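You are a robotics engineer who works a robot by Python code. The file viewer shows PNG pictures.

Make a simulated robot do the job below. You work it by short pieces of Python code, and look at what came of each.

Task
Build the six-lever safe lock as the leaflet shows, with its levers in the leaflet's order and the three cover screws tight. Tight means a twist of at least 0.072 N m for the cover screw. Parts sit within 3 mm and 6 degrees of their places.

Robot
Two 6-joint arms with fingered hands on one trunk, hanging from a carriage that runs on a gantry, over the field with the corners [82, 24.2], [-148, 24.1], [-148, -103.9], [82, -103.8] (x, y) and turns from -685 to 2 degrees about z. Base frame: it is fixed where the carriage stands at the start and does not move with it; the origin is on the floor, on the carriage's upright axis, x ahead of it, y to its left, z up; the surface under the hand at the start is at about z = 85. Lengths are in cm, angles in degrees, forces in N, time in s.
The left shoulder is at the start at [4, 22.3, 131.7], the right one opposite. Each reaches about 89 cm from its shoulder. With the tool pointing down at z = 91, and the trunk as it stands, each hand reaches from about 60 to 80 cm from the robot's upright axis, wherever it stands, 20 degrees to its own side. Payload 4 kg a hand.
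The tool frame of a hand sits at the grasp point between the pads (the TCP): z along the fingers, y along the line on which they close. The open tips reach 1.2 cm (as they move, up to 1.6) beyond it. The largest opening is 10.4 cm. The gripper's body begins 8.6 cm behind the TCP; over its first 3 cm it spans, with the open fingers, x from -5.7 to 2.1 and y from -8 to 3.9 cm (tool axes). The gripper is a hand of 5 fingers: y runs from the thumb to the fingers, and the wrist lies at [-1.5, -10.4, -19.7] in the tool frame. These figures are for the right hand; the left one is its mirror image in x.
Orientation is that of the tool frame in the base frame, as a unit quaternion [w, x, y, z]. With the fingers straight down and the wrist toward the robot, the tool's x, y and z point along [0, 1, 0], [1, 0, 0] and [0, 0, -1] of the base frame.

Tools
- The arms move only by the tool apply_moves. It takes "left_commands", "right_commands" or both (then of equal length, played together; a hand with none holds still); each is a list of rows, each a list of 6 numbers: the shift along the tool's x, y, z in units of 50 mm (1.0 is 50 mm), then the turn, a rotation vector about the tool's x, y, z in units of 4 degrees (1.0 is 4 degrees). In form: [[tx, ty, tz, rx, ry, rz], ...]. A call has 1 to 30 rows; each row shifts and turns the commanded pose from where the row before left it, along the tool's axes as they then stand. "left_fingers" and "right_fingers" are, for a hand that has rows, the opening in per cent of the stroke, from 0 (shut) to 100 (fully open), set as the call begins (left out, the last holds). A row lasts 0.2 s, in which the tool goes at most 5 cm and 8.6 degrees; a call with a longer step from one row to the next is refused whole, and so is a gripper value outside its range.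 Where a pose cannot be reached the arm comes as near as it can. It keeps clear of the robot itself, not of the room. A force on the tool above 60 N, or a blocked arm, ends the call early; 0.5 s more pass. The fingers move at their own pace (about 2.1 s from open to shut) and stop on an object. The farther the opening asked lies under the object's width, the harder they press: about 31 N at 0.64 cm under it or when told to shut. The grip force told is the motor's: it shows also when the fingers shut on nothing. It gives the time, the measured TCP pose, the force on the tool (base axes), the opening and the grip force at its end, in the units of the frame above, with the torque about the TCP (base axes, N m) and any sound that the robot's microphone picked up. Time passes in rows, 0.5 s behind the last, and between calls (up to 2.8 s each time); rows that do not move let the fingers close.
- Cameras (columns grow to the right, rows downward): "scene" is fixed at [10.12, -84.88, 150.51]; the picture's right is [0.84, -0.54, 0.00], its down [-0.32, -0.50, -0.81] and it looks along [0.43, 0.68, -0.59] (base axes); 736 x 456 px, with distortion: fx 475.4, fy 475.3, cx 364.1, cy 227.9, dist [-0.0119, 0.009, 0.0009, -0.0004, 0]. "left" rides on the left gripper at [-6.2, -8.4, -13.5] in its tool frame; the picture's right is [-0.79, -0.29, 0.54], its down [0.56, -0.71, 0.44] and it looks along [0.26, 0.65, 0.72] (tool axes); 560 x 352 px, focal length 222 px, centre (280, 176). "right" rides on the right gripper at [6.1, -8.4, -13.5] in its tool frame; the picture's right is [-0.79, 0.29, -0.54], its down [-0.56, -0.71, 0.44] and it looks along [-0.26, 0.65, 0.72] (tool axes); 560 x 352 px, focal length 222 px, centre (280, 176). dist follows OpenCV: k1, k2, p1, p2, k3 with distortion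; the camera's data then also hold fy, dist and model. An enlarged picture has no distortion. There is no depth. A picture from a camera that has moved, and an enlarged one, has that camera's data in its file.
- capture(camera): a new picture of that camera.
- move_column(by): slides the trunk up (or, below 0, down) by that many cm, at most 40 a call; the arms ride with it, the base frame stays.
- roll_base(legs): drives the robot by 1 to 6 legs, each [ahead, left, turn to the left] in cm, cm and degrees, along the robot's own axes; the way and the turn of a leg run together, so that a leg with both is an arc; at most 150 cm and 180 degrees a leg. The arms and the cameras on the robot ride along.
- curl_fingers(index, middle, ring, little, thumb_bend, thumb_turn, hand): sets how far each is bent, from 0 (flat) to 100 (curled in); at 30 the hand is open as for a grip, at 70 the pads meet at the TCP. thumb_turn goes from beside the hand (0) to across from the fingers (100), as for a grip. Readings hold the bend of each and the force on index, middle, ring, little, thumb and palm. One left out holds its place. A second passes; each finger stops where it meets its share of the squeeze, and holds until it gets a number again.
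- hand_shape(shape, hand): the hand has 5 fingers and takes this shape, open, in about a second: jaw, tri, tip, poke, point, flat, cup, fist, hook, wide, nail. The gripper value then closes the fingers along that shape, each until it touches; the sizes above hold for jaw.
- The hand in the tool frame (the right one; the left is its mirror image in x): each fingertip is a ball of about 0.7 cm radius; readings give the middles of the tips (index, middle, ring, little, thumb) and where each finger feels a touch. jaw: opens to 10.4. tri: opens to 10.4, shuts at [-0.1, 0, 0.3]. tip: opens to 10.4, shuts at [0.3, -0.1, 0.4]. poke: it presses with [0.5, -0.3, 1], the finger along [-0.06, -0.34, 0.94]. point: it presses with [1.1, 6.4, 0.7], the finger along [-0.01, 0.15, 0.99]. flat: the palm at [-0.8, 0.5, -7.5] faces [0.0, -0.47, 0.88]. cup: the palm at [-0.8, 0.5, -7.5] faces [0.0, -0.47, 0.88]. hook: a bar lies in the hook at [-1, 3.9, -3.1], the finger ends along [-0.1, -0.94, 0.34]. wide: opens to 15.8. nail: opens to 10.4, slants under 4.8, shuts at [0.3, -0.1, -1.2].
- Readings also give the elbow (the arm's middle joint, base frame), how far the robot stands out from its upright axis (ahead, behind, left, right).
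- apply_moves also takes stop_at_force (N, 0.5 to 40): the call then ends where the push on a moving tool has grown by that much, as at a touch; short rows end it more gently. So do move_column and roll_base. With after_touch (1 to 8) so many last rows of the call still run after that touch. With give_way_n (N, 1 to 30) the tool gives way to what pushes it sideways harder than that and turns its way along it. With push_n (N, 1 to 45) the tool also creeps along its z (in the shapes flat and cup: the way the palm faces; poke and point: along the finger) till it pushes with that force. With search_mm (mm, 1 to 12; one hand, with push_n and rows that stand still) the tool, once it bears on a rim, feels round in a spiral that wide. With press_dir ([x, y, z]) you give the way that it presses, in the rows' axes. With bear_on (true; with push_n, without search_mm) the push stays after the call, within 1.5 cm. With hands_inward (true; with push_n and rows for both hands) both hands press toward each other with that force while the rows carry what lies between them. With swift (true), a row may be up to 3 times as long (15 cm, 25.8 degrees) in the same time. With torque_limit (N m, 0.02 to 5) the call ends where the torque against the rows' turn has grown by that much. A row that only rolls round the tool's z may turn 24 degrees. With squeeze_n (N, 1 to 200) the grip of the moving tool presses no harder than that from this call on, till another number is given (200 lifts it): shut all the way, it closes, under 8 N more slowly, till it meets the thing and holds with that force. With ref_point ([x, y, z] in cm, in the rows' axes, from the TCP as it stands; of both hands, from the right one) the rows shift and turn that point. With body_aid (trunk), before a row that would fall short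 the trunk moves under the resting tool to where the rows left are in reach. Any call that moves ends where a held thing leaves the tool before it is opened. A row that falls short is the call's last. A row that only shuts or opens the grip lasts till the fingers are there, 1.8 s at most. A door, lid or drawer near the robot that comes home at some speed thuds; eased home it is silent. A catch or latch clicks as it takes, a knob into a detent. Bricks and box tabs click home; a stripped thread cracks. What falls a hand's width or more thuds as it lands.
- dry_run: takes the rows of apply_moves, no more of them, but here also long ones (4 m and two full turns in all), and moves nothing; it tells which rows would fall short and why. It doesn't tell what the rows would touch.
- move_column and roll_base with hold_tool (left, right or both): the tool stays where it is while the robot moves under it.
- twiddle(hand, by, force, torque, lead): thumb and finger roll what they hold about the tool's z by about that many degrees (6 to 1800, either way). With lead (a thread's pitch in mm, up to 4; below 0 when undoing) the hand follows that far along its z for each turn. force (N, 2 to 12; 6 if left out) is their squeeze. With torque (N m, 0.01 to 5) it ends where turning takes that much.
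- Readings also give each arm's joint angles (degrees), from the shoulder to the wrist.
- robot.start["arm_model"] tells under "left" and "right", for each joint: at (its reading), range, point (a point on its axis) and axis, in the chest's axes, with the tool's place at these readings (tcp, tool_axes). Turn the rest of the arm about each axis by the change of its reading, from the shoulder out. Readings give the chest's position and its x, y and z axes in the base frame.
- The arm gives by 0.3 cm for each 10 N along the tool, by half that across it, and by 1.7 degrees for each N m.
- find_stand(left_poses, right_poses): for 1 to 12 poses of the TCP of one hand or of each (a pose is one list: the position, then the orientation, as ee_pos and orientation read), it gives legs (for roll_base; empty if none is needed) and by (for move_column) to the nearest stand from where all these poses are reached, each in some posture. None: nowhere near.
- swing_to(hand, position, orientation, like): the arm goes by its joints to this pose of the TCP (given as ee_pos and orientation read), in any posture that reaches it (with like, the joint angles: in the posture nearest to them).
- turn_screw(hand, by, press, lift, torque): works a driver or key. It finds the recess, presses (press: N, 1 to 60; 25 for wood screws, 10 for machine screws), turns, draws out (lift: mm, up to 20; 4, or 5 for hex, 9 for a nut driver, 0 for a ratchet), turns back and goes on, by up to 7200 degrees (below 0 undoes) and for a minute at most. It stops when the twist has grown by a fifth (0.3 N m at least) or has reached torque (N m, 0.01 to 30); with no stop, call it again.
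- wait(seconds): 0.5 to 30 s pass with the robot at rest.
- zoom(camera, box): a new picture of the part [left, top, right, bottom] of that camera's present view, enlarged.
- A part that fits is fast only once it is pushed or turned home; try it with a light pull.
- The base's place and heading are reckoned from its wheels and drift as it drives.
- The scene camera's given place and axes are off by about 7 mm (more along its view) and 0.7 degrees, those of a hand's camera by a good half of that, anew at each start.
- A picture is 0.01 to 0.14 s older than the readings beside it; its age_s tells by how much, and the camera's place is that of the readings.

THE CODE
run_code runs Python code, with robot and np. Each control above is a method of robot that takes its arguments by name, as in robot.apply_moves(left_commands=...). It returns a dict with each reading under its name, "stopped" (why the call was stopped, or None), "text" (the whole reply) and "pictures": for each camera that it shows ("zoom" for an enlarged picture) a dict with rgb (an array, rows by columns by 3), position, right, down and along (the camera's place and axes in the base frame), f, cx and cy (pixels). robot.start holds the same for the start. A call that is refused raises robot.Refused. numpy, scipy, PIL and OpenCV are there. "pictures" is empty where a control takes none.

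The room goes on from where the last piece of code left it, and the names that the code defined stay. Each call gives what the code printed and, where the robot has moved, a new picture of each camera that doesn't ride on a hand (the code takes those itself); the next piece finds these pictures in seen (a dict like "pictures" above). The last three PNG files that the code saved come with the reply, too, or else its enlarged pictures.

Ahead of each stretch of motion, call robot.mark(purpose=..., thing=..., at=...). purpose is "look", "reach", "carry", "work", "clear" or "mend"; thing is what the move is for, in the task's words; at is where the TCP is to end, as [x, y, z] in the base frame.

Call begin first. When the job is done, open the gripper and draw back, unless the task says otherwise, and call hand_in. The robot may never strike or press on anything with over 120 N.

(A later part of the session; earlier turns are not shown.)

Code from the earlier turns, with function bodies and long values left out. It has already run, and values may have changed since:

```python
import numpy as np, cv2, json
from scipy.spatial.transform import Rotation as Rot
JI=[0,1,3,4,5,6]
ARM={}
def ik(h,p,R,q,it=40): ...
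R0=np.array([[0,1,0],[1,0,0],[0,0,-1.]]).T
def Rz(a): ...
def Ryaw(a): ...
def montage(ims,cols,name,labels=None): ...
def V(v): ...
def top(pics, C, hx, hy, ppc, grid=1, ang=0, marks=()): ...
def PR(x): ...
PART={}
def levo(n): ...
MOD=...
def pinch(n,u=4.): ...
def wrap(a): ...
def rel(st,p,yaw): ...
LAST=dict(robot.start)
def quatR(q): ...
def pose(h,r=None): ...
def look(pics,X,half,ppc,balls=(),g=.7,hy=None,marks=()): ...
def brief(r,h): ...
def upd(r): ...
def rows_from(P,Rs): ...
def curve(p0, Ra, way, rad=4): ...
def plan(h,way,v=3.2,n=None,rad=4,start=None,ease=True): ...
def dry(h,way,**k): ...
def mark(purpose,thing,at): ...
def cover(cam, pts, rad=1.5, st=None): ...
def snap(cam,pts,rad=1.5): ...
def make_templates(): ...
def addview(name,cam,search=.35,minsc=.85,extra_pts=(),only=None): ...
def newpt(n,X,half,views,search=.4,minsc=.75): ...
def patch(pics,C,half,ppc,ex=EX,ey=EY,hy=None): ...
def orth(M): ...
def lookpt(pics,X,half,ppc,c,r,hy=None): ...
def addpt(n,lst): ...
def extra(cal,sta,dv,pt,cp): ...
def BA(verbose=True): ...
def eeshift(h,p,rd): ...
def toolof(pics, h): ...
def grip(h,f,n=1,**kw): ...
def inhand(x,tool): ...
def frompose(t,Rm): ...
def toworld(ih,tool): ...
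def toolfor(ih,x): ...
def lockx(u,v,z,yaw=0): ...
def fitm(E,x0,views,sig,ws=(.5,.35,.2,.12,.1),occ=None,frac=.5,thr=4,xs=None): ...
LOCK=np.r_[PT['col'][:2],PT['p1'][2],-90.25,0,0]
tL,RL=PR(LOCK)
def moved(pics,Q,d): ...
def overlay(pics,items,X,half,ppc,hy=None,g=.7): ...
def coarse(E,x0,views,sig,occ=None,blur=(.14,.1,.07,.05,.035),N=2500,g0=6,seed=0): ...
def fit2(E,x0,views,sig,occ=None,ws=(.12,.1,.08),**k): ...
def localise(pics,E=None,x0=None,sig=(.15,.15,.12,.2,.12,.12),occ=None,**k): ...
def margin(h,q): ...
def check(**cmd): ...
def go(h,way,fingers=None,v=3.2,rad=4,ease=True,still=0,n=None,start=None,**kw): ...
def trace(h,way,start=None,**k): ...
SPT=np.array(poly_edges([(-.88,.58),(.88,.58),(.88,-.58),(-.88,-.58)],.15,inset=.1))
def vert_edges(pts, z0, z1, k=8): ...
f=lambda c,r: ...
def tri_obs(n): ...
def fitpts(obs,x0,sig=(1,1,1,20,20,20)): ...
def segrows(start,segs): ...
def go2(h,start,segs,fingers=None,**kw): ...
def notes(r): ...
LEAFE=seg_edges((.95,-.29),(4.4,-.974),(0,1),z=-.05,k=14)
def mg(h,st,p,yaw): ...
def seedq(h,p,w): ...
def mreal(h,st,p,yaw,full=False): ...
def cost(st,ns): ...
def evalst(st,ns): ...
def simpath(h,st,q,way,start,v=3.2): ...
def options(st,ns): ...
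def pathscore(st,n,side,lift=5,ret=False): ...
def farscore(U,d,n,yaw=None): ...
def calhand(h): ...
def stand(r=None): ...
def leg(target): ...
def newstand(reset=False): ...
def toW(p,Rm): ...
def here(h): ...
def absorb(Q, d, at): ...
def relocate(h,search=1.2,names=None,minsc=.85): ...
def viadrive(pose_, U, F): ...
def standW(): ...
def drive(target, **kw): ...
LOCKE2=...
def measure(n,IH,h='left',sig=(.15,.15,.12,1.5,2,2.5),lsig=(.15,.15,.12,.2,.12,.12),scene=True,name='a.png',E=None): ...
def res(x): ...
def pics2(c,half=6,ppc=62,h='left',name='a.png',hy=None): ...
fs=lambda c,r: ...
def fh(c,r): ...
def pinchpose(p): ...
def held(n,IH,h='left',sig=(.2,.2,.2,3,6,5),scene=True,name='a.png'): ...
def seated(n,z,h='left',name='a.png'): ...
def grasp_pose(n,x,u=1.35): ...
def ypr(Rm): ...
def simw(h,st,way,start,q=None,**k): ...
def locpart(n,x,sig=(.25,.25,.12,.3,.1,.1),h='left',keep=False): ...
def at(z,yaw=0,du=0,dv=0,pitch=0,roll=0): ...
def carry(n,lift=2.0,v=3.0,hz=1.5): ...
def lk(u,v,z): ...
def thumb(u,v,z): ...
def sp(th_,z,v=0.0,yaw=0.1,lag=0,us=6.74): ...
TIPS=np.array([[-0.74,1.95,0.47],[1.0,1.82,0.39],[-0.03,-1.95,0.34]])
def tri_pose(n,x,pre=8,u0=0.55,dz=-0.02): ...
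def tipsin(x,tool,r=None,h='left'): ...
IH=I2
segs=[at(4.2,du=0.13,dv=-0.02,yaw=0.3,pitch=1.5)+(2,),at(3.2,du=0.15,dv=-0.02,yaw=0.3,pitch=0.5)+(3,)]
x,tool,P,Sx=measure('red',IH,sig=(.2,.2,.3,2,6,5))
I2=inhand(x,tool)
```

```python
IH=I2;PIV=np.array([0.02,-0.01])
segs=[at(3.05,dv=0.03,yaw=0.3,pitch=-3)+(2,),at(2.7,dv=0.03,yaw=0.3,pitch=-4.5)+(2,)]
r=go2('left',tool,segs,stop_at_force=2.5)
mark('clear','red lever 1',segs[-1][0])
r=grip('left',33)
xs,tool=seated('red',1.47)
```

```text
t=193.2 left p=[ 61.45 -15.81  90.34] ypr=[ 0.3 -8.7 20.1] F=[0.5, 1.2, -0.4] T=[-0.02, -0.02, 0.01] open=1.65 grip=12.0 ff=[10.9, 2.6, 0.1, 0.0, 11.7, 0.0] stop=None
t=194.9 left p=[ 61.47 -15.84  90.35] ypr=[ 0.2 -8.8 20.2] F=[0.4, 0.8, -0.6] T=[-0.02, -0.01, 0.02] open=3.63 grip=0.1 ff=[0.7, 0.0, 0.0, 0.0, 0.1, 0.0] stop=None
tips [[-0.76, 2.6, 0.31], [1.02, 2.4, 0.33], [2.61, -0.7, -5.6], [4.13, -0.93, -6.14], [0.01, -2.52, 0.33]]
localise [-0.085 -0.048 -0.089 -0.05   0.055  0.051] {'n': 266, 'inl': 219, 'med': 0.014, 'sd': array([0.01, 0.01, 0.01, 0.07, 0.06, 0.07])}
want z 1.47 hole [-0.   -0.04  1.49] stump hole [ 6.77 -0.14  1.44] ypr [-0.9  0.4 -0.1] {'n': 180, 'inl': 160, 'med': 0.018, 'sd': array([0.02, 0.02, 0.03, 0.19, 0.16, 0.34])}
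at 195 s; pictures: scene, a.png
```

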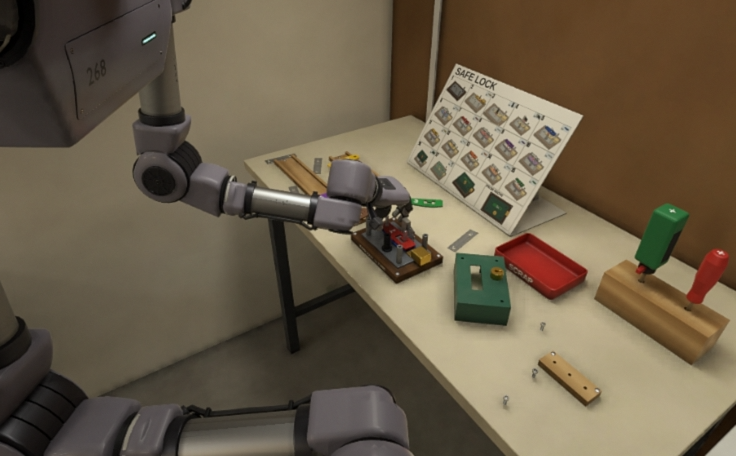

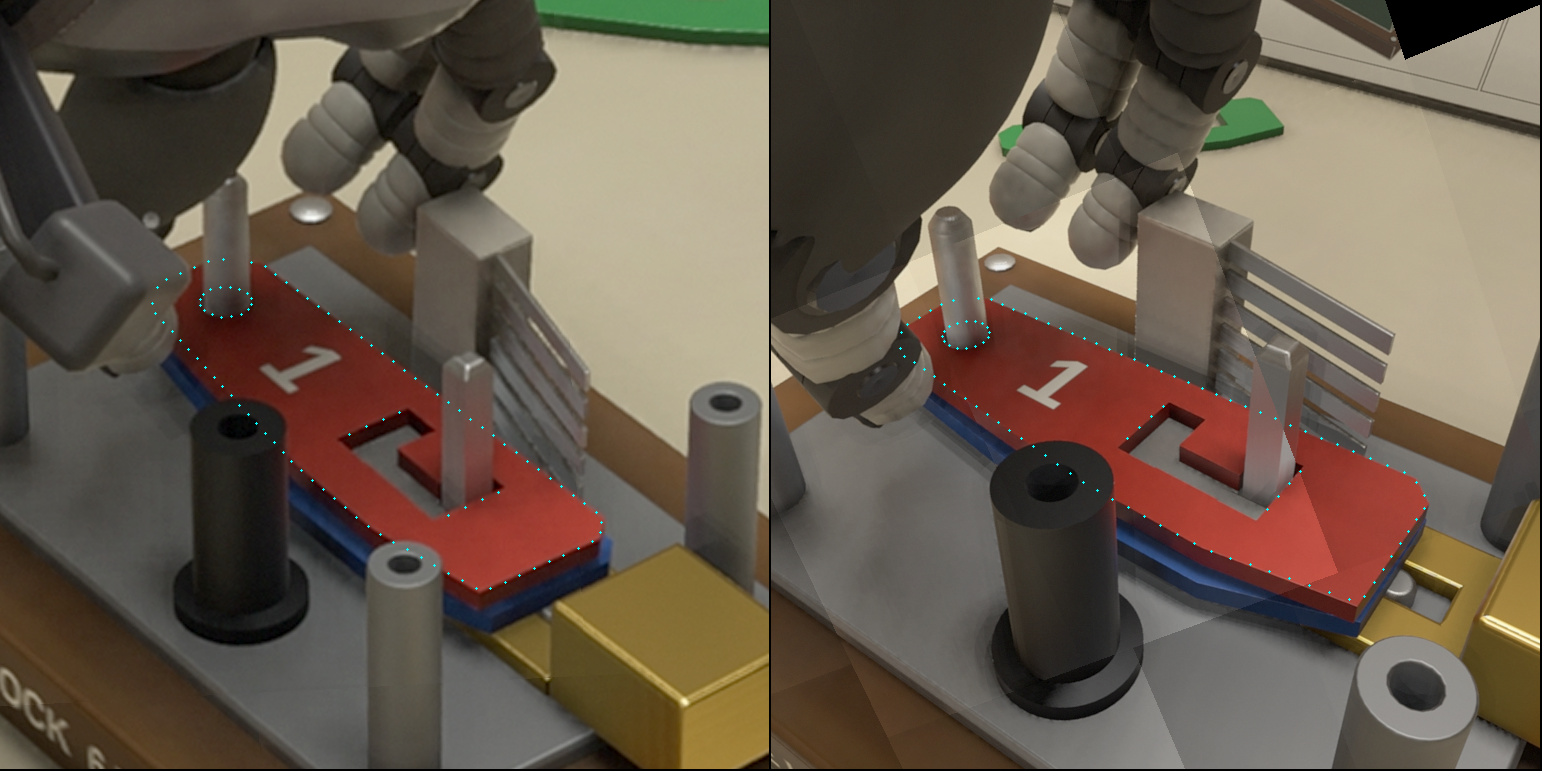

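```python
xD=np.array(PART['D']);t,Rm=PR(xD);print(xD)
Rd=Ryaw(87);th=np.array([-0.04,-5.15,0.3])
c0=t+Rm@[2.9,0,0]
hov=(c0+[0,0,0.7+2.2]-Rd@th,Rd)
xe=xD.copy();xe[:2]=[45.3,35.2]
pg,Rg=tri_pose('D',xe,pre=7)
way=[(tool[0]+[0,.4,4.2],tool[1]),(tool[0]+[-1,8,7],Ryaw(15)),(hov[0]+[0,-3,5],Ryaw(84)),hov]
print(simw('left',standW(),way,tool))
way2=[(hov[0]+[0,0,-2.2],Rd),(hov[0]+[-8.7,.5,-2.2],Rd),(pg+[0,0,1.5],Rg),(pg,Rg)]
print(simw('left',standW(),way+way2,tool))
ims=[top(V('L0'),np.array([54,33,85.2]),8,10,35),look(V('S'),np.array([52,34,85.2]),10,35)]
montage(ims,2,'a.png')
```

```text
[53.976 34.706 85.237 -3.211 -0.009  0.009]
(array([-46.,  57.,  66.,  30., -48., 128.]), -9, 33, 31)
(array([-56.,  50.,  81.,  20., -56., 137.]), -9, 43, 25)
at 195 s; pictures: a.png
```

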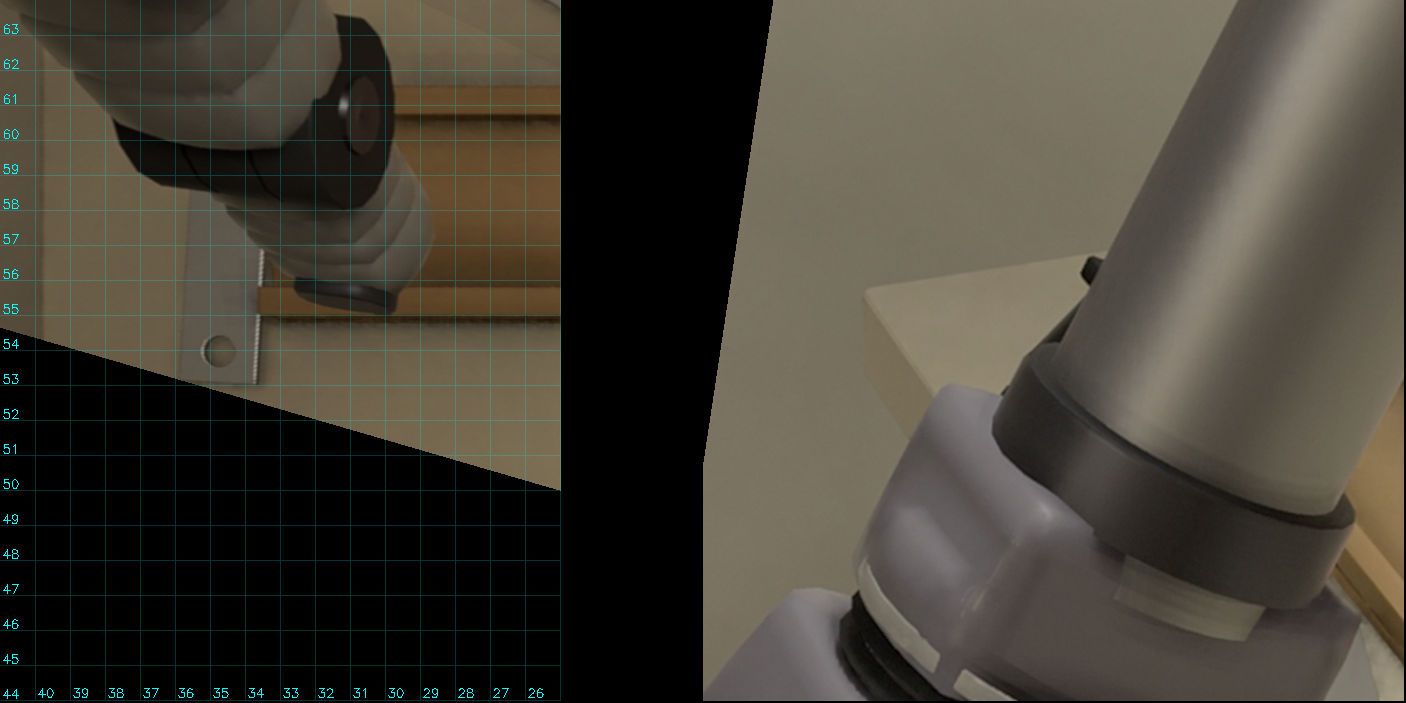

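```python
print(ARM['left']['rng'])
def jtrace(h,st,way,start,q=None,v=3.2):
    q=np.array(LAST[h+'_joint angles'])[JI] if q is None else q
    rows,Q=plan(h,way,v=v,start=start,ease=False)
    for a in Q[1:]:
        Rt=Rot.from_euler('ZYX',a[3:]*2,degrees=True).as_matrix()@R0;Qz=Rz(-st[2])
        q,e=ik(h,Qz@(a[:3]-np.r_[st[0],st[1],st[3]]),Qz@Rt,q,15);print(a[:3].round(1),(a[3:]*2).round(),q.round(),round(e,2),round(margin(h,q)))
jtrace('left',standW(),way+way2,tool)
```

```text
[[ -66.  170.]
 [ -23.  147.]
 [   2.  144.]
 [-164.  164.]
 [-115.  115.]
 [-172.  172.]]
[ 61.4 -15.4  93.6] [ 1. -9. 20.] [-14.  -4. 100. -50. -62.  43.] 0.0 6
[ 61.1 -13.3  95.4] [ 5. -6. 14.] [-16.  -0. 108. -40. -68.  43.] 0.01 10
[ 60.8 -11.   96.3] [ 9. -4.  8.] [-19.   7. 113. -29. -72.  48.] 0.01 17
[60.5 -8.5 97.1] [14. -1.  3.] [-23.  16. 118. -19. -75.  59.] 0.01 26
[60.2 -5.4 97.2] [19. -0.  0.] [-29.  24. 120. -14. -75.  70.] 0.0 24
[60.  -2.2 96.9] [24.  0.  0.] [-33.  30. 120. -11. -75.  80.] 0.0 24
[59.8  1.  96.7] [29.  0.  0.] [-38.  37. 119.  -9. -74.  91.] 0.0 25
[59.5  4.1 96.4] [34.  0.  0.] [-43.  44. 118.  -6. -73. 102.] 0.0 23
[59.3  7.3 96.1] [38.  0.  0.] [-49.  52. 117.  -3. -72. 113.] 0.01 17
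[59.1 10.4 95.8] [43.  0.  0.] [-55.  60. 116.   1. -69. 126.] 0.02 11
[58.8 13.6 95.5] [48.  0.  0.] [-66.  75. 114.   5. -64. 147.] 1.81 0
[58.6 16.8 95.2] [53.  0.  0.] [-66.  78. 111.   8. -61. 154.] 2.8 0
[58.4 19.9 95. ] [58.  0.  0.] [-57.  64. 109.  11. -65. 139.] 9.06 9
[58.1 23.1 94.7] [63.  0.  0.] [-66.  81. 106.  16. -54. 160.] 6.37 0
[57.9 26.3 94.4] [68.  0.  0.] [-56.  69. 104.  21. -59. 145.] 15.18 10
[57.6 29.4 94.1] [73.  0.  0.] [-66.  89. 100.  25. -44. 170.] 14.92 0
[57.4 32.6 93.8] [78.  0.  0.] [-66.  85.  95.  30. -43. 164.] 14.05 0
[57.2 35.7 93.2] [82.  0.  0.] [-54.  71.  91.  37. -51. 143.] 19.42 12
[57.1 38.1 91.1] [85.  0.  0.] [-60.  66.  77.  33. -46. 141.] 0.0 6
[57.1 39.5 88.3] [87.  0.  0.] [-46.  57.  66.  30. -48. 128.] 0.0 20
[55.3 39.8 86.4] [87.  0.  0.] [-43.  53.  63.  26. -47. 127.] 0.0 23
[52.1 40.  86.2] [87. -0.  0.] [-50.  52.  67.  24. -45. 133.] 0.0 16
[49.  39.5 86.3] [87. -0.  1.] [-56.  52.  72.  22. -45. 139.] 0.0 10
[47.  37.2 86.7] [87. -1.  4.] [-60.  53.  80.  21. -50. 141.] 0.0 6
[46.  35.2 85.5] [87. -1.  7.] [-56.  50.  81.  20. -56. 137.] 0.0 10
at 195 s; pictures: none, as the robot has not moved
```

```python
def RX(a):return Rot.from_euler('X',a,degrees=True).as_matrix()
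def RY(a):return Rot.from_euler('Y',a,degrees=True).as_matrix()
Rd=Ryaw(85)@RX(10)
print('fingers z rel thumb',(Rd@[0,10.2,0]).round(2),ypr(Rd))
if (Rd@[0,1,0])[2]>0:Rd=Ryaw(85)@RX(-10)
print((Rd@[0,10.2,0]).round(2),ypr(Rd))
hov=(c0+[0,0,0.7+2.0]-Rd@th,Rd);print(hov[0])
for xm in(60,64,68):
  for zm in(90.5,92):
    way=[(tool[0]+[0,.4,4.2],tool[1]),(np.array([xm*.5+31,-4,94]),Ryaw(15)),(np.array([xm,18,zm]),Ryaw(52)),(hov[0]+[1,-2,zm-87.8],Ryaw(80)),hov]
    way2=[(hov[0]+[0,0,-2.0],Rd),(hov[0]+[-8.7,.5,-2.0],Rd),(pg+[0,0,1.5],Rg),(pg,Rg)]
    print(xm,zm,simw('left',standW(),way,tool),simw('left',standW(),way+way2,tool))
```

```text
fingers z rel thumb [ 0.88 10.01 -1.77] [85. 10.  0.]
[ 0.88 10.01 -1.77] [85. 10.  0.]
[57.278 39.652 87.339]
60 90.5 (array([-44.,  58.,  60.,  47., -40., 111.]), np.float64(5.7), 40, 17) (array([-56.,  50.,  81.,  20., -56., 137.]), np.float64(5.3), 35, 17)
60 92 (array([-44.,  58.,  60.,  47., -40., 111.]), np.float64(0.0), 40, 19) (array([-56.,  50.,  81.,  20., -56., 137.]), np.float64(0.0), 35, 17)
64 90.5 (array([-44.,  58.,  60.,  47., -40., 111.]), np.float64(5.6), 40, 16) (array([-56.,  50.,  81.,  20., -56., 137.]), np.float64(5.3), 35, 17)
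64 92 (array([-44.,  58.,  60.,  47., -40., 111.]), np.float64(3.7), 40, 19) (array([-56.,  50.,  81.,  20., -56., 137.]), np.float64(3.6), 35, 18)
68 90.5 (array([-44.,  58.,  60.,  47., -40., 111.]), np.float64(5.7), 40, 17) (array([-56.,  50.,  81.,  20., -56., 137.]), np.float64(5.3), 35, 17)
68 92 (array([-44.,  58.,  60.,  47., -40., 111.]), np.float64(5.5), 40, 20) (array([-56.,  50.,  81.,  20., -56., 137.]), np.float64(5.3), 35, 18)
at 195 s; pictures: none, as the robot has not moved
```

```python
mark('clear','red lever 1',tool[0]+[0,.8,4.3])
up=(tool[0]+[0,.8,4.3],Ryaw(2)@RY(0)@Ryaw(0).T@tool[1])
r=go2('left',tool,[(tool[0]+[0,.3,1.2],tool[1],1),up+(2,)])
ctr=lk(5,1,3.6);Pb=snap('left',[lk(u,v,z) for u in(0,4,8,12) for v in(-4,2) for z in(0,4)],2.5);Sb=snap('scene',[ctr],9)
Pb,Q,d=localise(Pb,LOCKE2);tool=toolof(Pb,'left')
SPL=np.vstack([np.array(SPT),np.array(LEAFE)])
xb,info=fit2(SPL,lockx(3.37,2.75,3.88,0),[Pb,Sb],(.15,.15,.08,3,1,1));print('block',((xb[:3]-tL)@RL).round(2),(xb[3:]-[LOCK[3],0,0]).round(1),info)
montage([overlay(v,[(SPL,xb)],ctr,5,75) for v in (Sb,Pb)],2,'b.png')
way=[(np.array([63,-4,94]),Ryaw(15)),(np.array([64,18,90.5]),Ryaw(52)),(hov[0]+[1,-2,2.7],Ryaw(80)),hov]
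print(simw('left',standW(),way,tool))
mark('reach','spacer',hov[0]-[0,0,2])
r=go('left',way,start=tool,fingers=85,v=3.2)
print(r['left_fingertips'])
P,tool=locpart('D',xD,sig=(.4,.4,.12,.4,.1,.1))
montage([overlay(P,[(MOD['D'],xD)],t+Rm@[2,0,0],8,45),top(P,np.array([51,35,85.02]),7,8,45)],2,'a.png');tipsin(xD,tool)
```

```text
t=196.2 left p=[ 61.41 -14.95  94.82] ypr=[ 2.6 -8.8 20. ] F=[0.2, 0.1, -0.2] T=[0.01, -0.02, 0.0] open=3.37 grip=0.1 ff=[0.0, 0.0, 0.0, 0.0, 0.0, 0.0] stop=None
localise [ 0.044 -0.187 -0.147  0.032 -0.007  0.011] {'n': 269, 'inl': 229, 'med': 0.01, 'sd': array([0.01, 0.01, 0.01, 0.07, 0.08, 0.08])}
block [3.33 2.74 3.91] [-1.2  0.2  0.3] {'n': 100, 'inl': 99, 'med': 0.006, 'sd': array([0.04, 0.03, 0.04, 0.62, 0.63, 0.68])}
(array([-44.,  58.,  60.,  47., -40., 111.]), np.float64(11.6), 40, 16)
t=201.0 left p=[57.54 39.48 87.38] ypr=[85.  10.   0.2] F=[0.7, -0.4, 0.4] T=[0.0, 0.01, -0.01] open=8.99 grip=0.1 ff=[0.1, 0.1, 0.0, 0.0, 0.0, 0.0] stop=None

[[-0.97, 5.05, 0.37], [0.96, 5.19, 0.4], [2.61, -0.7, -5.6], [4.13, -0.93, -6.14], [-0.03, -5.24, 0.28]]
localise [-0.039 -0.081 -0.076 -0.153 -0.001  0.001] {'n': 92, 'inl': 85, 'med': 0.004, 'sd': array([0.02, 0.01, 0.05, 0.16, 0.1 , 0.1 ])}
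tips in part [[4.46, 9.84, 0.9], [2.53, 10.02, 0.85], [3.24, -0.25, 2.76]]
at 201 s; pictures: scene, b.png, a.png
```

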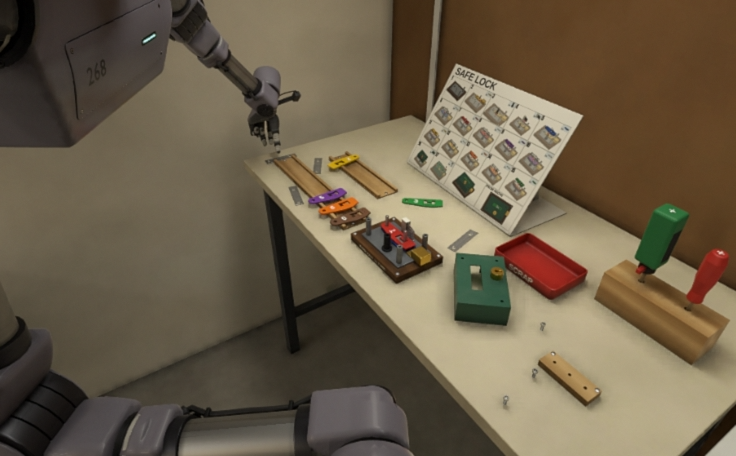

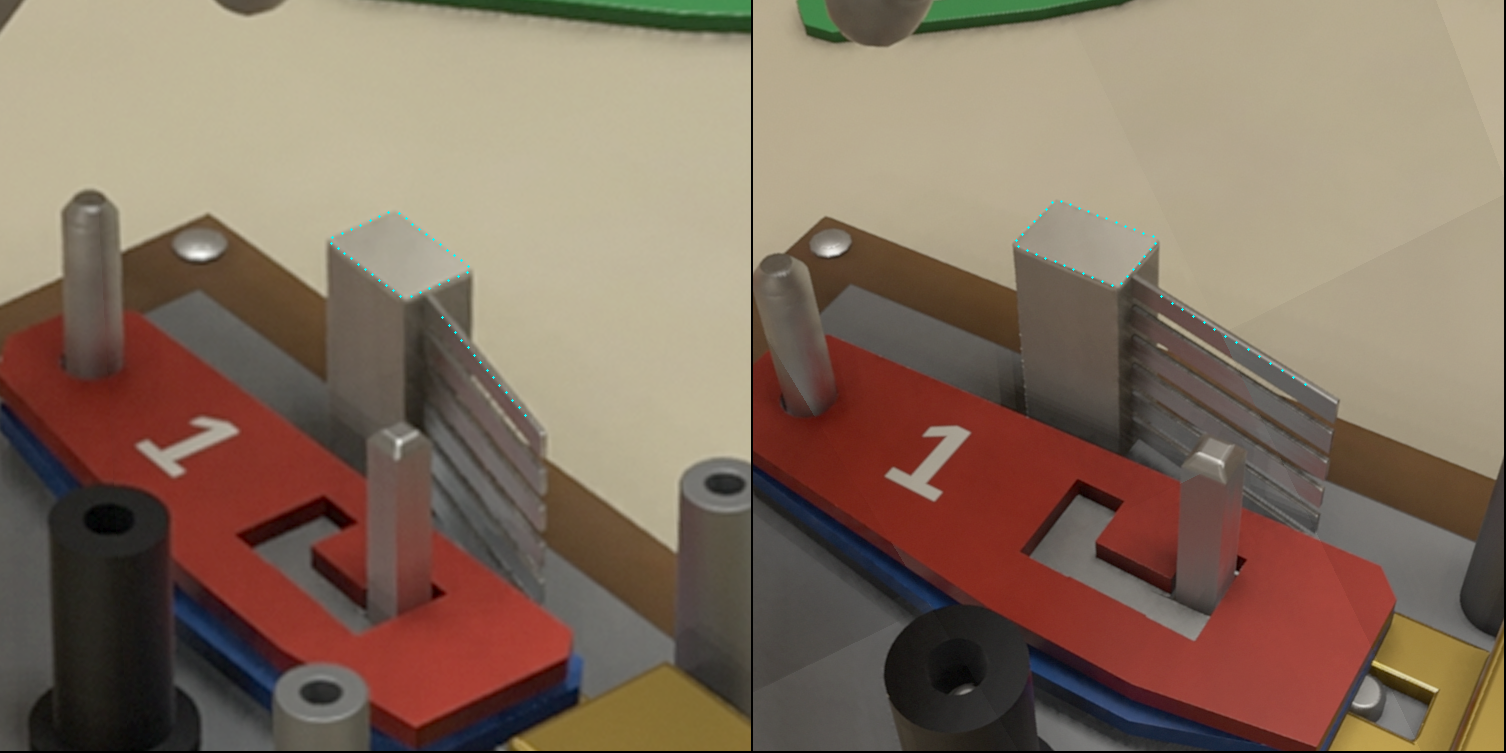

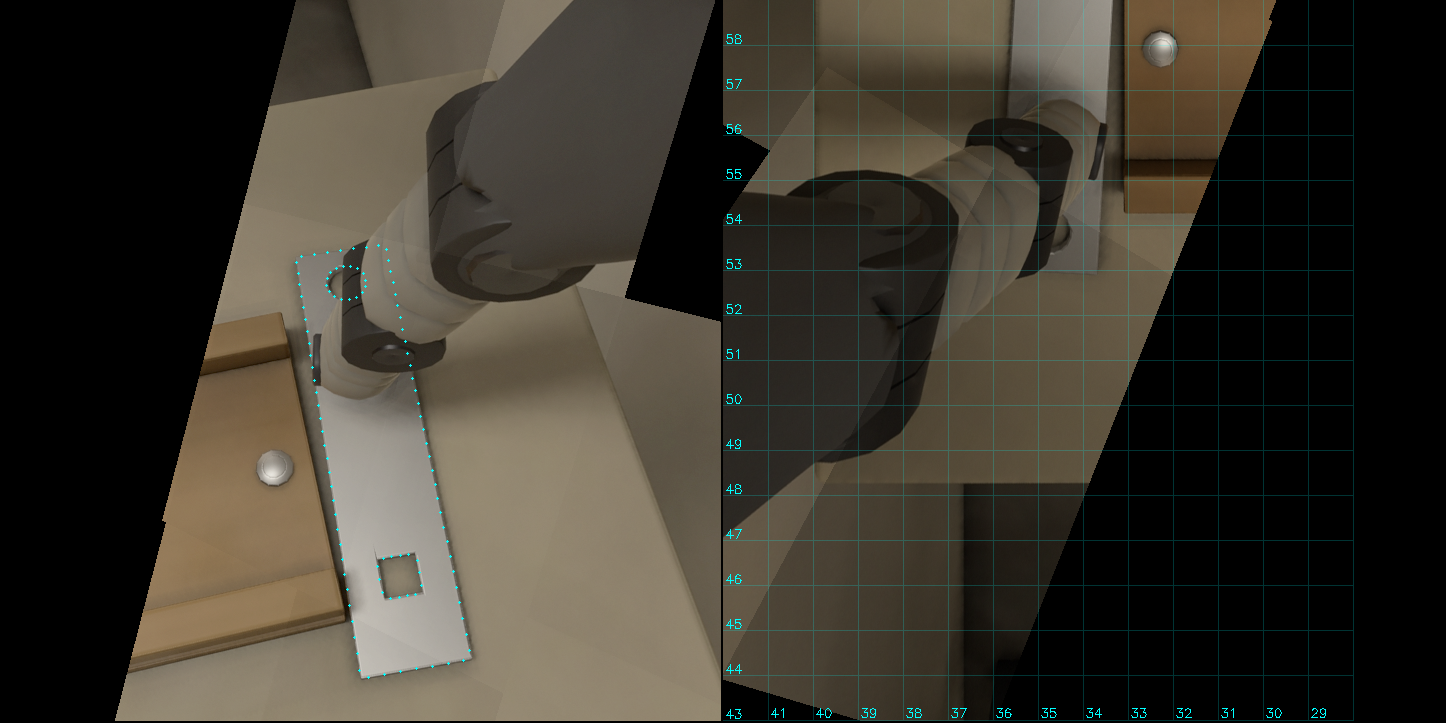

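```python
th=np.array(r['left_fingertips'][4]);c0=t+Rm@[3.0,0.1,0]
p1=c0+[0,0,0.75]-Rd@th
r=go2('left',tool,[(p1+[0,0,.5],Rd,2),(p1-[0,0,.4],Rd,3)],stop_at_force=2.0)
tl=here('left');print('thumb',(tl[0]+tl[1]@th).round(2))
if r['stopped']:
    d=np.array([48.95-c0[0],0.6,0]);mark('work','spacer',tl[0]+d)
    r=go2('left',tl,[(tl[0],tl[1],1),(tl[0]+d*.08,tl[1],1),(tl[0]+d*.92,tl[1],7),(tl[0]+d,tl[1],1)],push_n=3.5,press_dir=list(tl[1].T@[0,0,-1.]))
    tool=here('left');x0=xD.copy();x0[:3]+=d
    P=snap('left',[x0[:3]+[u,0,0] for u in(0,3,6,9,12,15)],3);tool=toolof(P,'left')
    x,info=fit2(MOD['D'],x0,[P],(.6,.5,.05,5,.2,.2));print(x.round(2),info)
    montage([overlay(P,[(MOD['D'],x)],x[:3]+[3,0,0],8,45),top(P,np.array([51,35,85.02]),7,8,45)],2,'a.png');tipsin(x,tool)
```

```text
t=203.0 left p=[57.19 40.03 85.21] ypr=[84.5 10.   0.2] F=[0.1, -0.5, 0.9] T=[-0.07, 0.07, -0.06] open=8.83 grip=0.0 ff=[0.0, 0.0, 0.1, 0.0, 1.3, 0.0] stop=stopped in row 5 (left hand): the force on the tool changed by as much as was asked; the commanded pose now lies on the row's line, as far along as the tool got
stopped in row 5 (left hand): the force on the tool changed by as much as was asked; the commanded pose now lies on the row's line, as far along as the tool got
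thumb [56.79 34.76 85.84]
t=205.5 left p=[49.34 40.57 85.27] ypr=[84.6 10.3  0.1] F=[1.8, 0.8, 2.9] T=[-0.14, 0.02, 0.04] open=8.86 grip=0.0 ff=[0.0, 0.0, 0.1, 0.0, 2.7, 0.1] stop=None
[46.03 35.34 85.2  -2.72 -0.01  0.01] {'n': 94, 'inl': 93, 'med': 0.006, 'sd': array([0.02, 0.01, 0.03, 0.16, 0.2 , 0.2 ])}
tips in part [[4.24, 10.16, -1.34], [2.31, 10.38, -1.4], [2.73, 0.16, 0.45]]
at 205 s; pictures: scene, a.png
```

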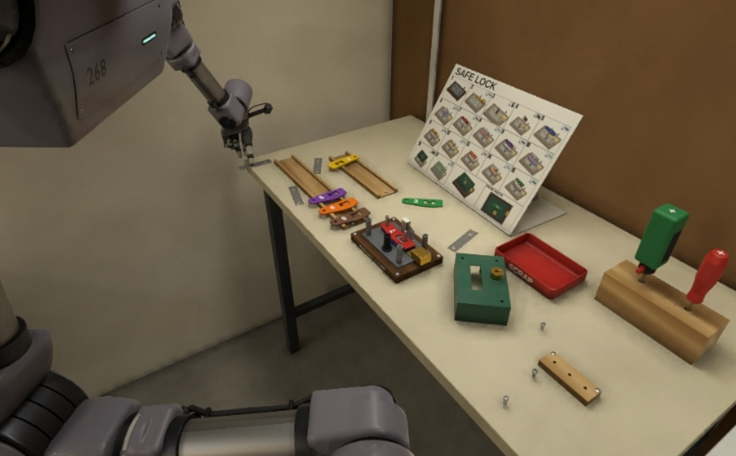

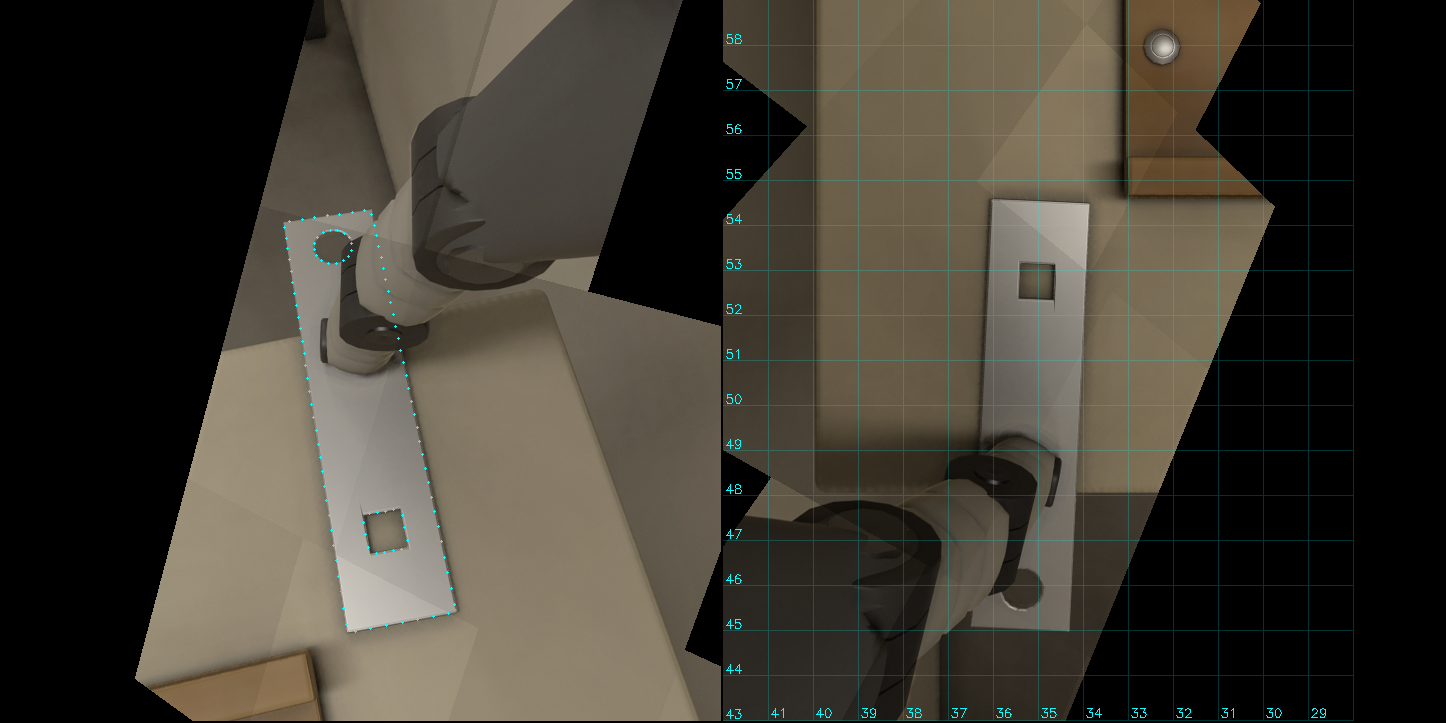

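```python
PART['D']=xD=x.copy();xD[2]=85.24
pg,Rg=tri_pose('D',xD,pre=6.5,u0=0.47,dz=-0.03);t,Rm=PR(xD)
print([((pg+Rg@a-t)@Rm).round(2) for a in TIPS])
pre=pg+[0,0,1.4]
thw=tool[0]+tool[1]@th;R1_=Ryaw(85.5)@RX(4*np.sign(ypr(Ryaw(85.5)@RX(4))[1]))
segs=[(thw+[-.1,0,1.3]-R1_@th,R1_,2),(pre+[0,0,.3],Rg,5),(pre,Rg,1)]
print(simw('left',standW(),[s[:2] for s in segs],tool))
mark('reach','spacer',pg)
r=go2('left',tool,segs,fingers=31)
P,tool=locpart('D',xD,sig=(.3,.3,.12,.4,.1,.1));Sx=snap('scene',[t+Rm@[3,0,0]],7)
montage([overlay(v,[(MOD['D'],xD)],t+Rm@[3,0,0],6,62) for v in (Sx,P)],2,'a.png');tipsin(xD,tool)
```

```text
[array([ 1.33,  1.98, -0.29]), array([-0.39,  1.85, -0.01]), array([ 0.63, -1.92, -0.15])]
(array([-60.,  53.,  83.,  22., -56., 141.]), np.float64(4.8), 38, 16)
t=207.5 left p=[46.58 35.36 86.88] ypr=[87.1 -1.1  6.3] F=[-0.2, 0.1, 0.4] T=[-0.01, 0.03, -0.02] open=3.31 grip=0.0 ff=[0.1, 0.0, 0.0, 0.0, 0.0, 0.0] stop=None
localise [ 0.068 -0.126 -0.024  0.117  0.001 -0.007] {'n': 104, 'inl': 97, 'med': 0.006, 'sd': array([0.02, 0.03, 0.04, 0.15, 0.1 , 0.1 ])}
tips in part [[1.25, 2.29, 1.12], [-0.52, 2.28, 1.32], [0.47, -2.5, 1.2]]
at 207 s; pictures: scene, a.png
```

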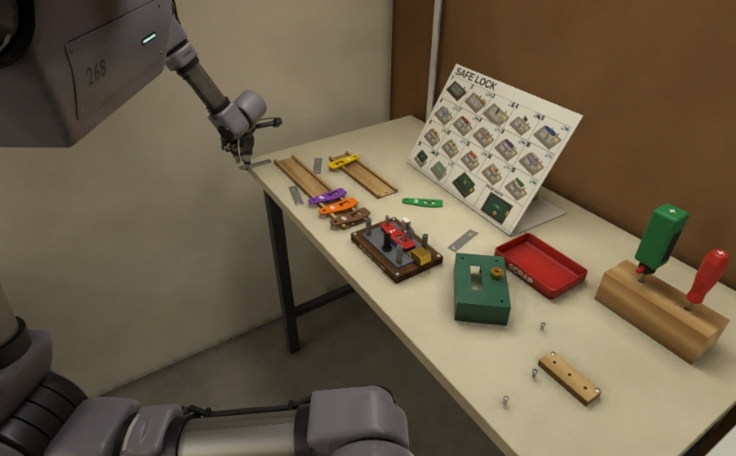

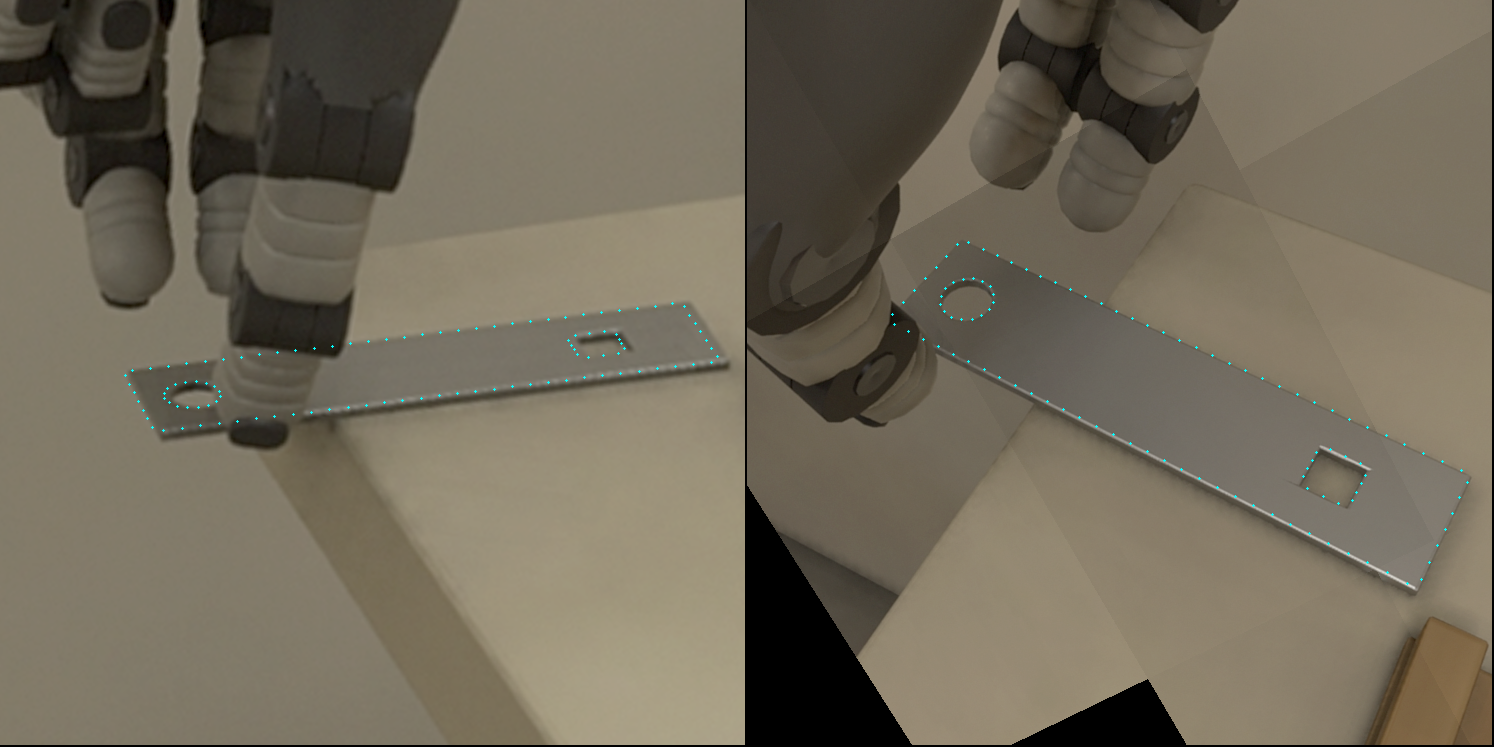

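```python
r=go2('left',tool,[(pg,Rg,3)],stop_at_force=2.5)
if not r['stopped']:
    r=grip('left',0,squeeze_n=8)
    x,IH,tool=held('D',inhand(xD,here('left')),sig=(.2,.2,.15,2,2,4),scene=False);tipsin(x,tool)
```

```text
t=208.8 left p=[46.71 35.45 85.77] ypr=[87.1 -1.1  6.3] F=[-0.3, 0.0, 1.1] T=[0.01, 0.0, 0.04] open=3.33 grip=0.0 ff=[0.9, 0.0, 0.0, 0.0, 0.0, 0.1] stop=stopped in row 3 (left hand): the force on the tool changed by as much as was asked; the commanded pose now lies on the row's line, as far along as the tool got
stopped in row 3 (left hand): the force on the tool changed by as much as was asked; the commanded pose now lies on the row's line, as far along as the tool got
at 209 s; pictures: scene
```

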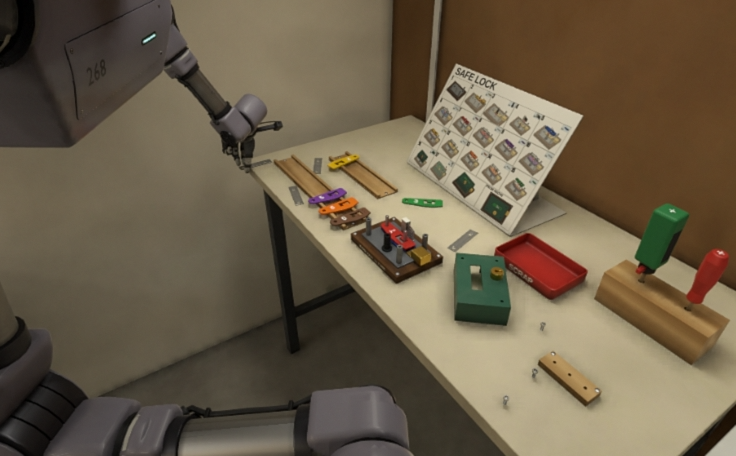

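```python
P,tool=locpart('D',xD,sig=(.3,.3,.12,.4,.1,.1));Sx=snap('scene',[t+Rm@[3,0,0]],7)
montage([overlay(v,[(MOD['D'],xD)],t+Rm@[1.5,0,0],3.5,105) for v in (Sx,P)],2,'a.png');tipsin(xD,tool)
print(r['left_touch'],[((tool[0]+tool[1]@np.array(a)-t)@Rm).round(2) for a in r['left_touch'] if a], (tool[0]-pg).round(2))
```

```text
localise [ 0.058 -0.04  -0.122  0.006  0.004 -0.009] {'n': 106, 'inl': 101, 'med': 0.006, 'sd': array([0.02, 0.03, 0.03, 0.15, 0.1 , 0.1 ])}
tips in part [[1.32, 2.37, 0.09], [-0.45, 2.36, 0.29], [0.53, -2.42, 0.17]]
[[-1.24, 2.3, 0.74], None, None, None, None] [array([ 1.72,  2.4 , -0.3 ])] [-0.07  0.06  0.29]
at 209 s; pictures: a.png
```

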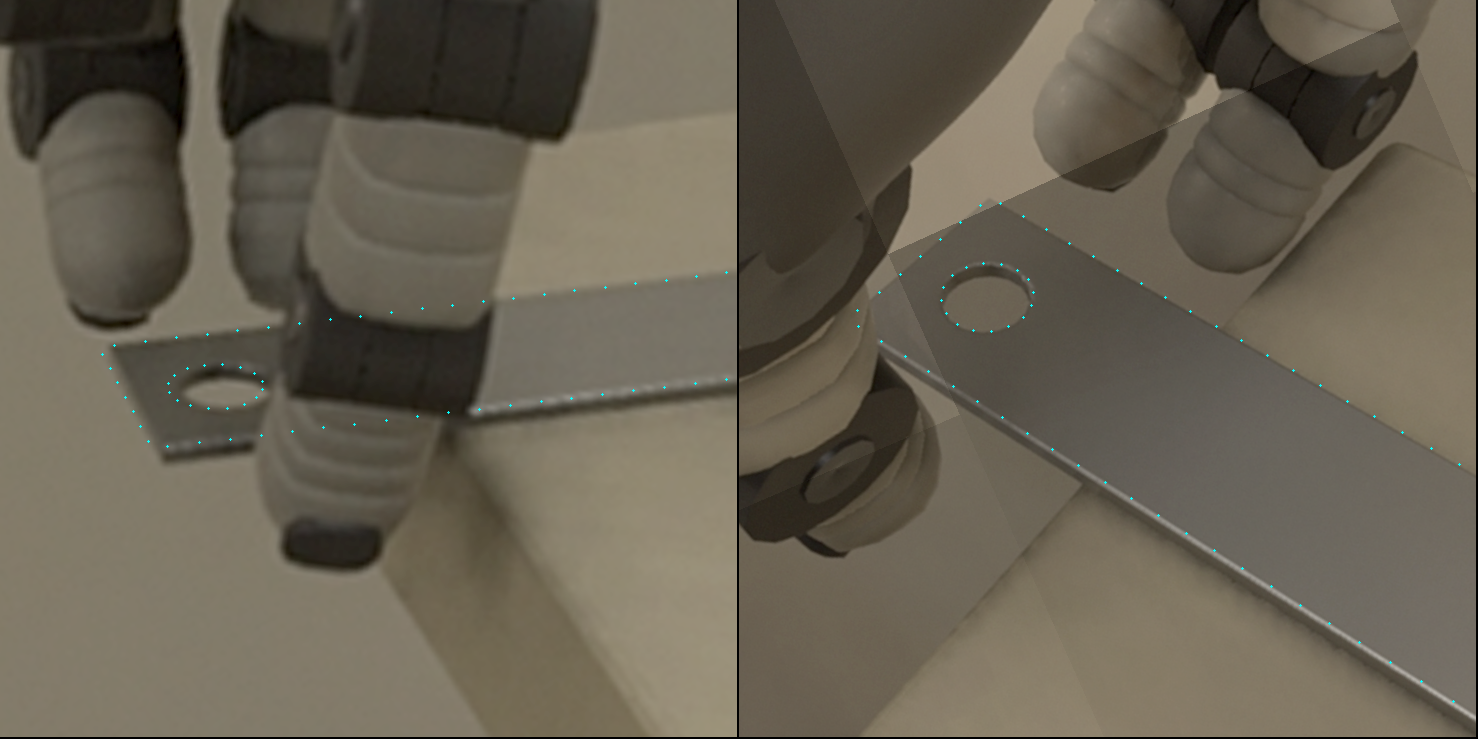

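```python
p2=tool[0]+Rm@[-0.22,0,0];p3=tool[0]+Rm@[-0.22,0.02,-0.3]
r=go2('left',tool,[(p2,Rg,1),(p3,Rg,1)])
r=grip('left',0,squeeze_n=8)
x,IH,tool=held('D',inhand(xD,here('left')),sig=(.2,.2,.15,2,2,4),scene=False);tipsin(x,tool)
```

```text
t=209.7 left p=[46.44 35.36 85.46] ypr=[87.2 -0.8  6.7] F=[0.3, 0.0, 0.2] T=[0.01, -0.02, -0.02] open=3.36 grip=0.0 ff=[0.0, 0.0, 0.1, 0.1, 0.1, 0.1] stop=None
t=211.0 left p=[46.46 35.39 85.43] ypr=[87.2 -0.8  6.7] F=[-0.1, 0.3, -0.5] T=[0.01, -0.03, 0.05] open=2.0 grip=8.5 ff=[2.2, 3.8, 0.0, 0.1, 6.0, 0.0] stop=None
tips [[-0.78, 1.62, 0.29], [1.04, 1.51, 0.33], [2.6, -0.71, -5.68], [4.17, -0.99, -6.4], [0.0, -1.78, 0.29]]
world [46.15 35.39 85.37  0.88 -0.51 -0.64] {'n': 102, 'inl': 93, 'med': 0.006, 'sd': array([0.02, 0.03, 0.04, 0.67, 0.92, 0.76])}
in hand [ 0.4   -0.056  0.247] [] [-86.2  -7.1  -1.8]
tips in part [[1.27, 1.6, -0.15], [-0.54, 1.6, 0.04], [0.28, -1.74, -0.13]]
at 211 s; pictures: scene, a.png
```

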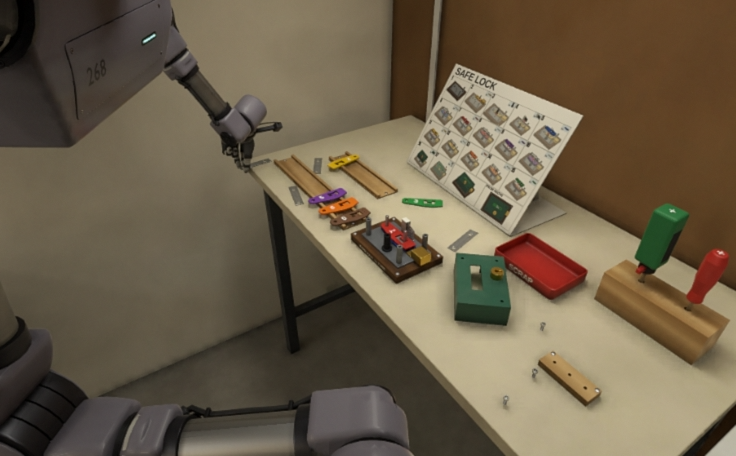

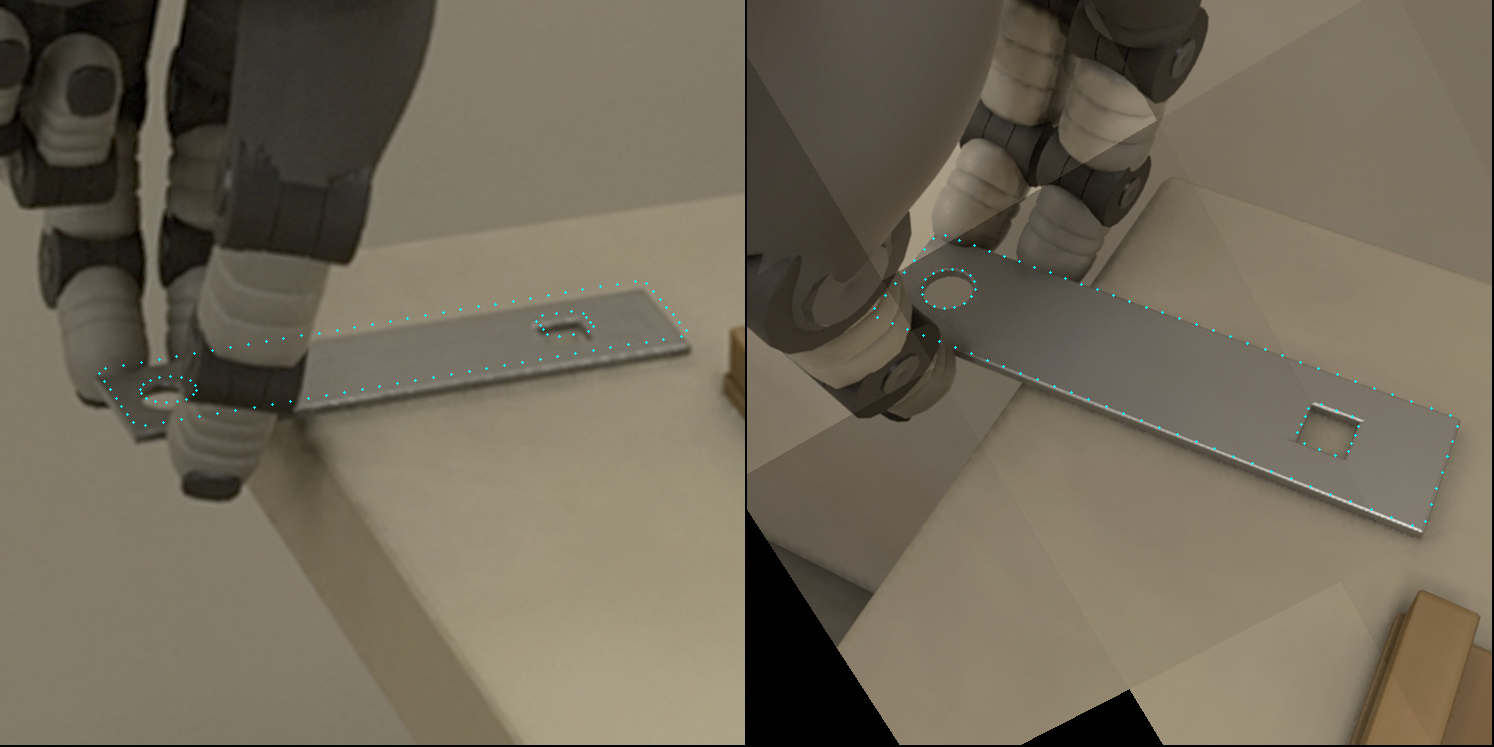

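```python
mark('carry','spacer',at(2.6)[0])
segs=[(tool[0]+[0.1,0,1.0],tool[1],2),(tool[0]+[1.8,0,2.6],tool[1],2),(tool[0]+[4,0,3.1],tool[1],2)]
print(simw('left',standW(),[s[:2] for s in segs],tool))
r=go2('left',tool,segs)
x,I2,tool=held('D',IH,scene=False);tipsin(x,tool)
IH=I2;hov=at(5.6)
way=[(np.array([61,29,89.8]),Ryaw(70)@Ryaw(87.2).T@tool[1]),(np.array([64,16,90.8]),Ryaw(48)@Ryaw(87.2).T@tool[1]),(np.array([62.5,-3,95]),Ryaw(14)@Ryaw(87.2).T@tool[1]),(hov[0]+[0,.6,1.6],hov[1]),hov]
print(simw('left',standW(),way,tool))
```

```text
(array([-59.,  59.,  83.,  29., -56., 139.]), np.float64(5.5), 56, 7)
t=212.8 left p=[50.57 35.41 88.48] ypr=[87.2 -0.8  6.7] F=[-0.2, -0.1, 0.2] T=[-0.02, 0.01, -0.04] open=1.86 grip=8.3 ff=[3.3, 4.3, 0.1, 0.1, 7.5, 0.0] stop=None
world [50.01 35.24 88.41  1.23  2.04 -1.77] {'n': 103, 'inl': 96, 'med': 0.01, 'sd': array([0.02, 0.03, 0.04, 0.78, 1.11, 0.83])}
in hand [ 0.394 -0.104  0.235] [] [-86.   -4.5  -3. ]
tips in part [[1.17, 1.61, -0.07], [-0.54, 1.66, 0.03], [0.27, -1.69, -0.16]]
(array([-17.,   5., 108., -22., -61.,  38.]), np.float64(9.8), 58, 8)
at 213 s; pictures: scene, a.png
```

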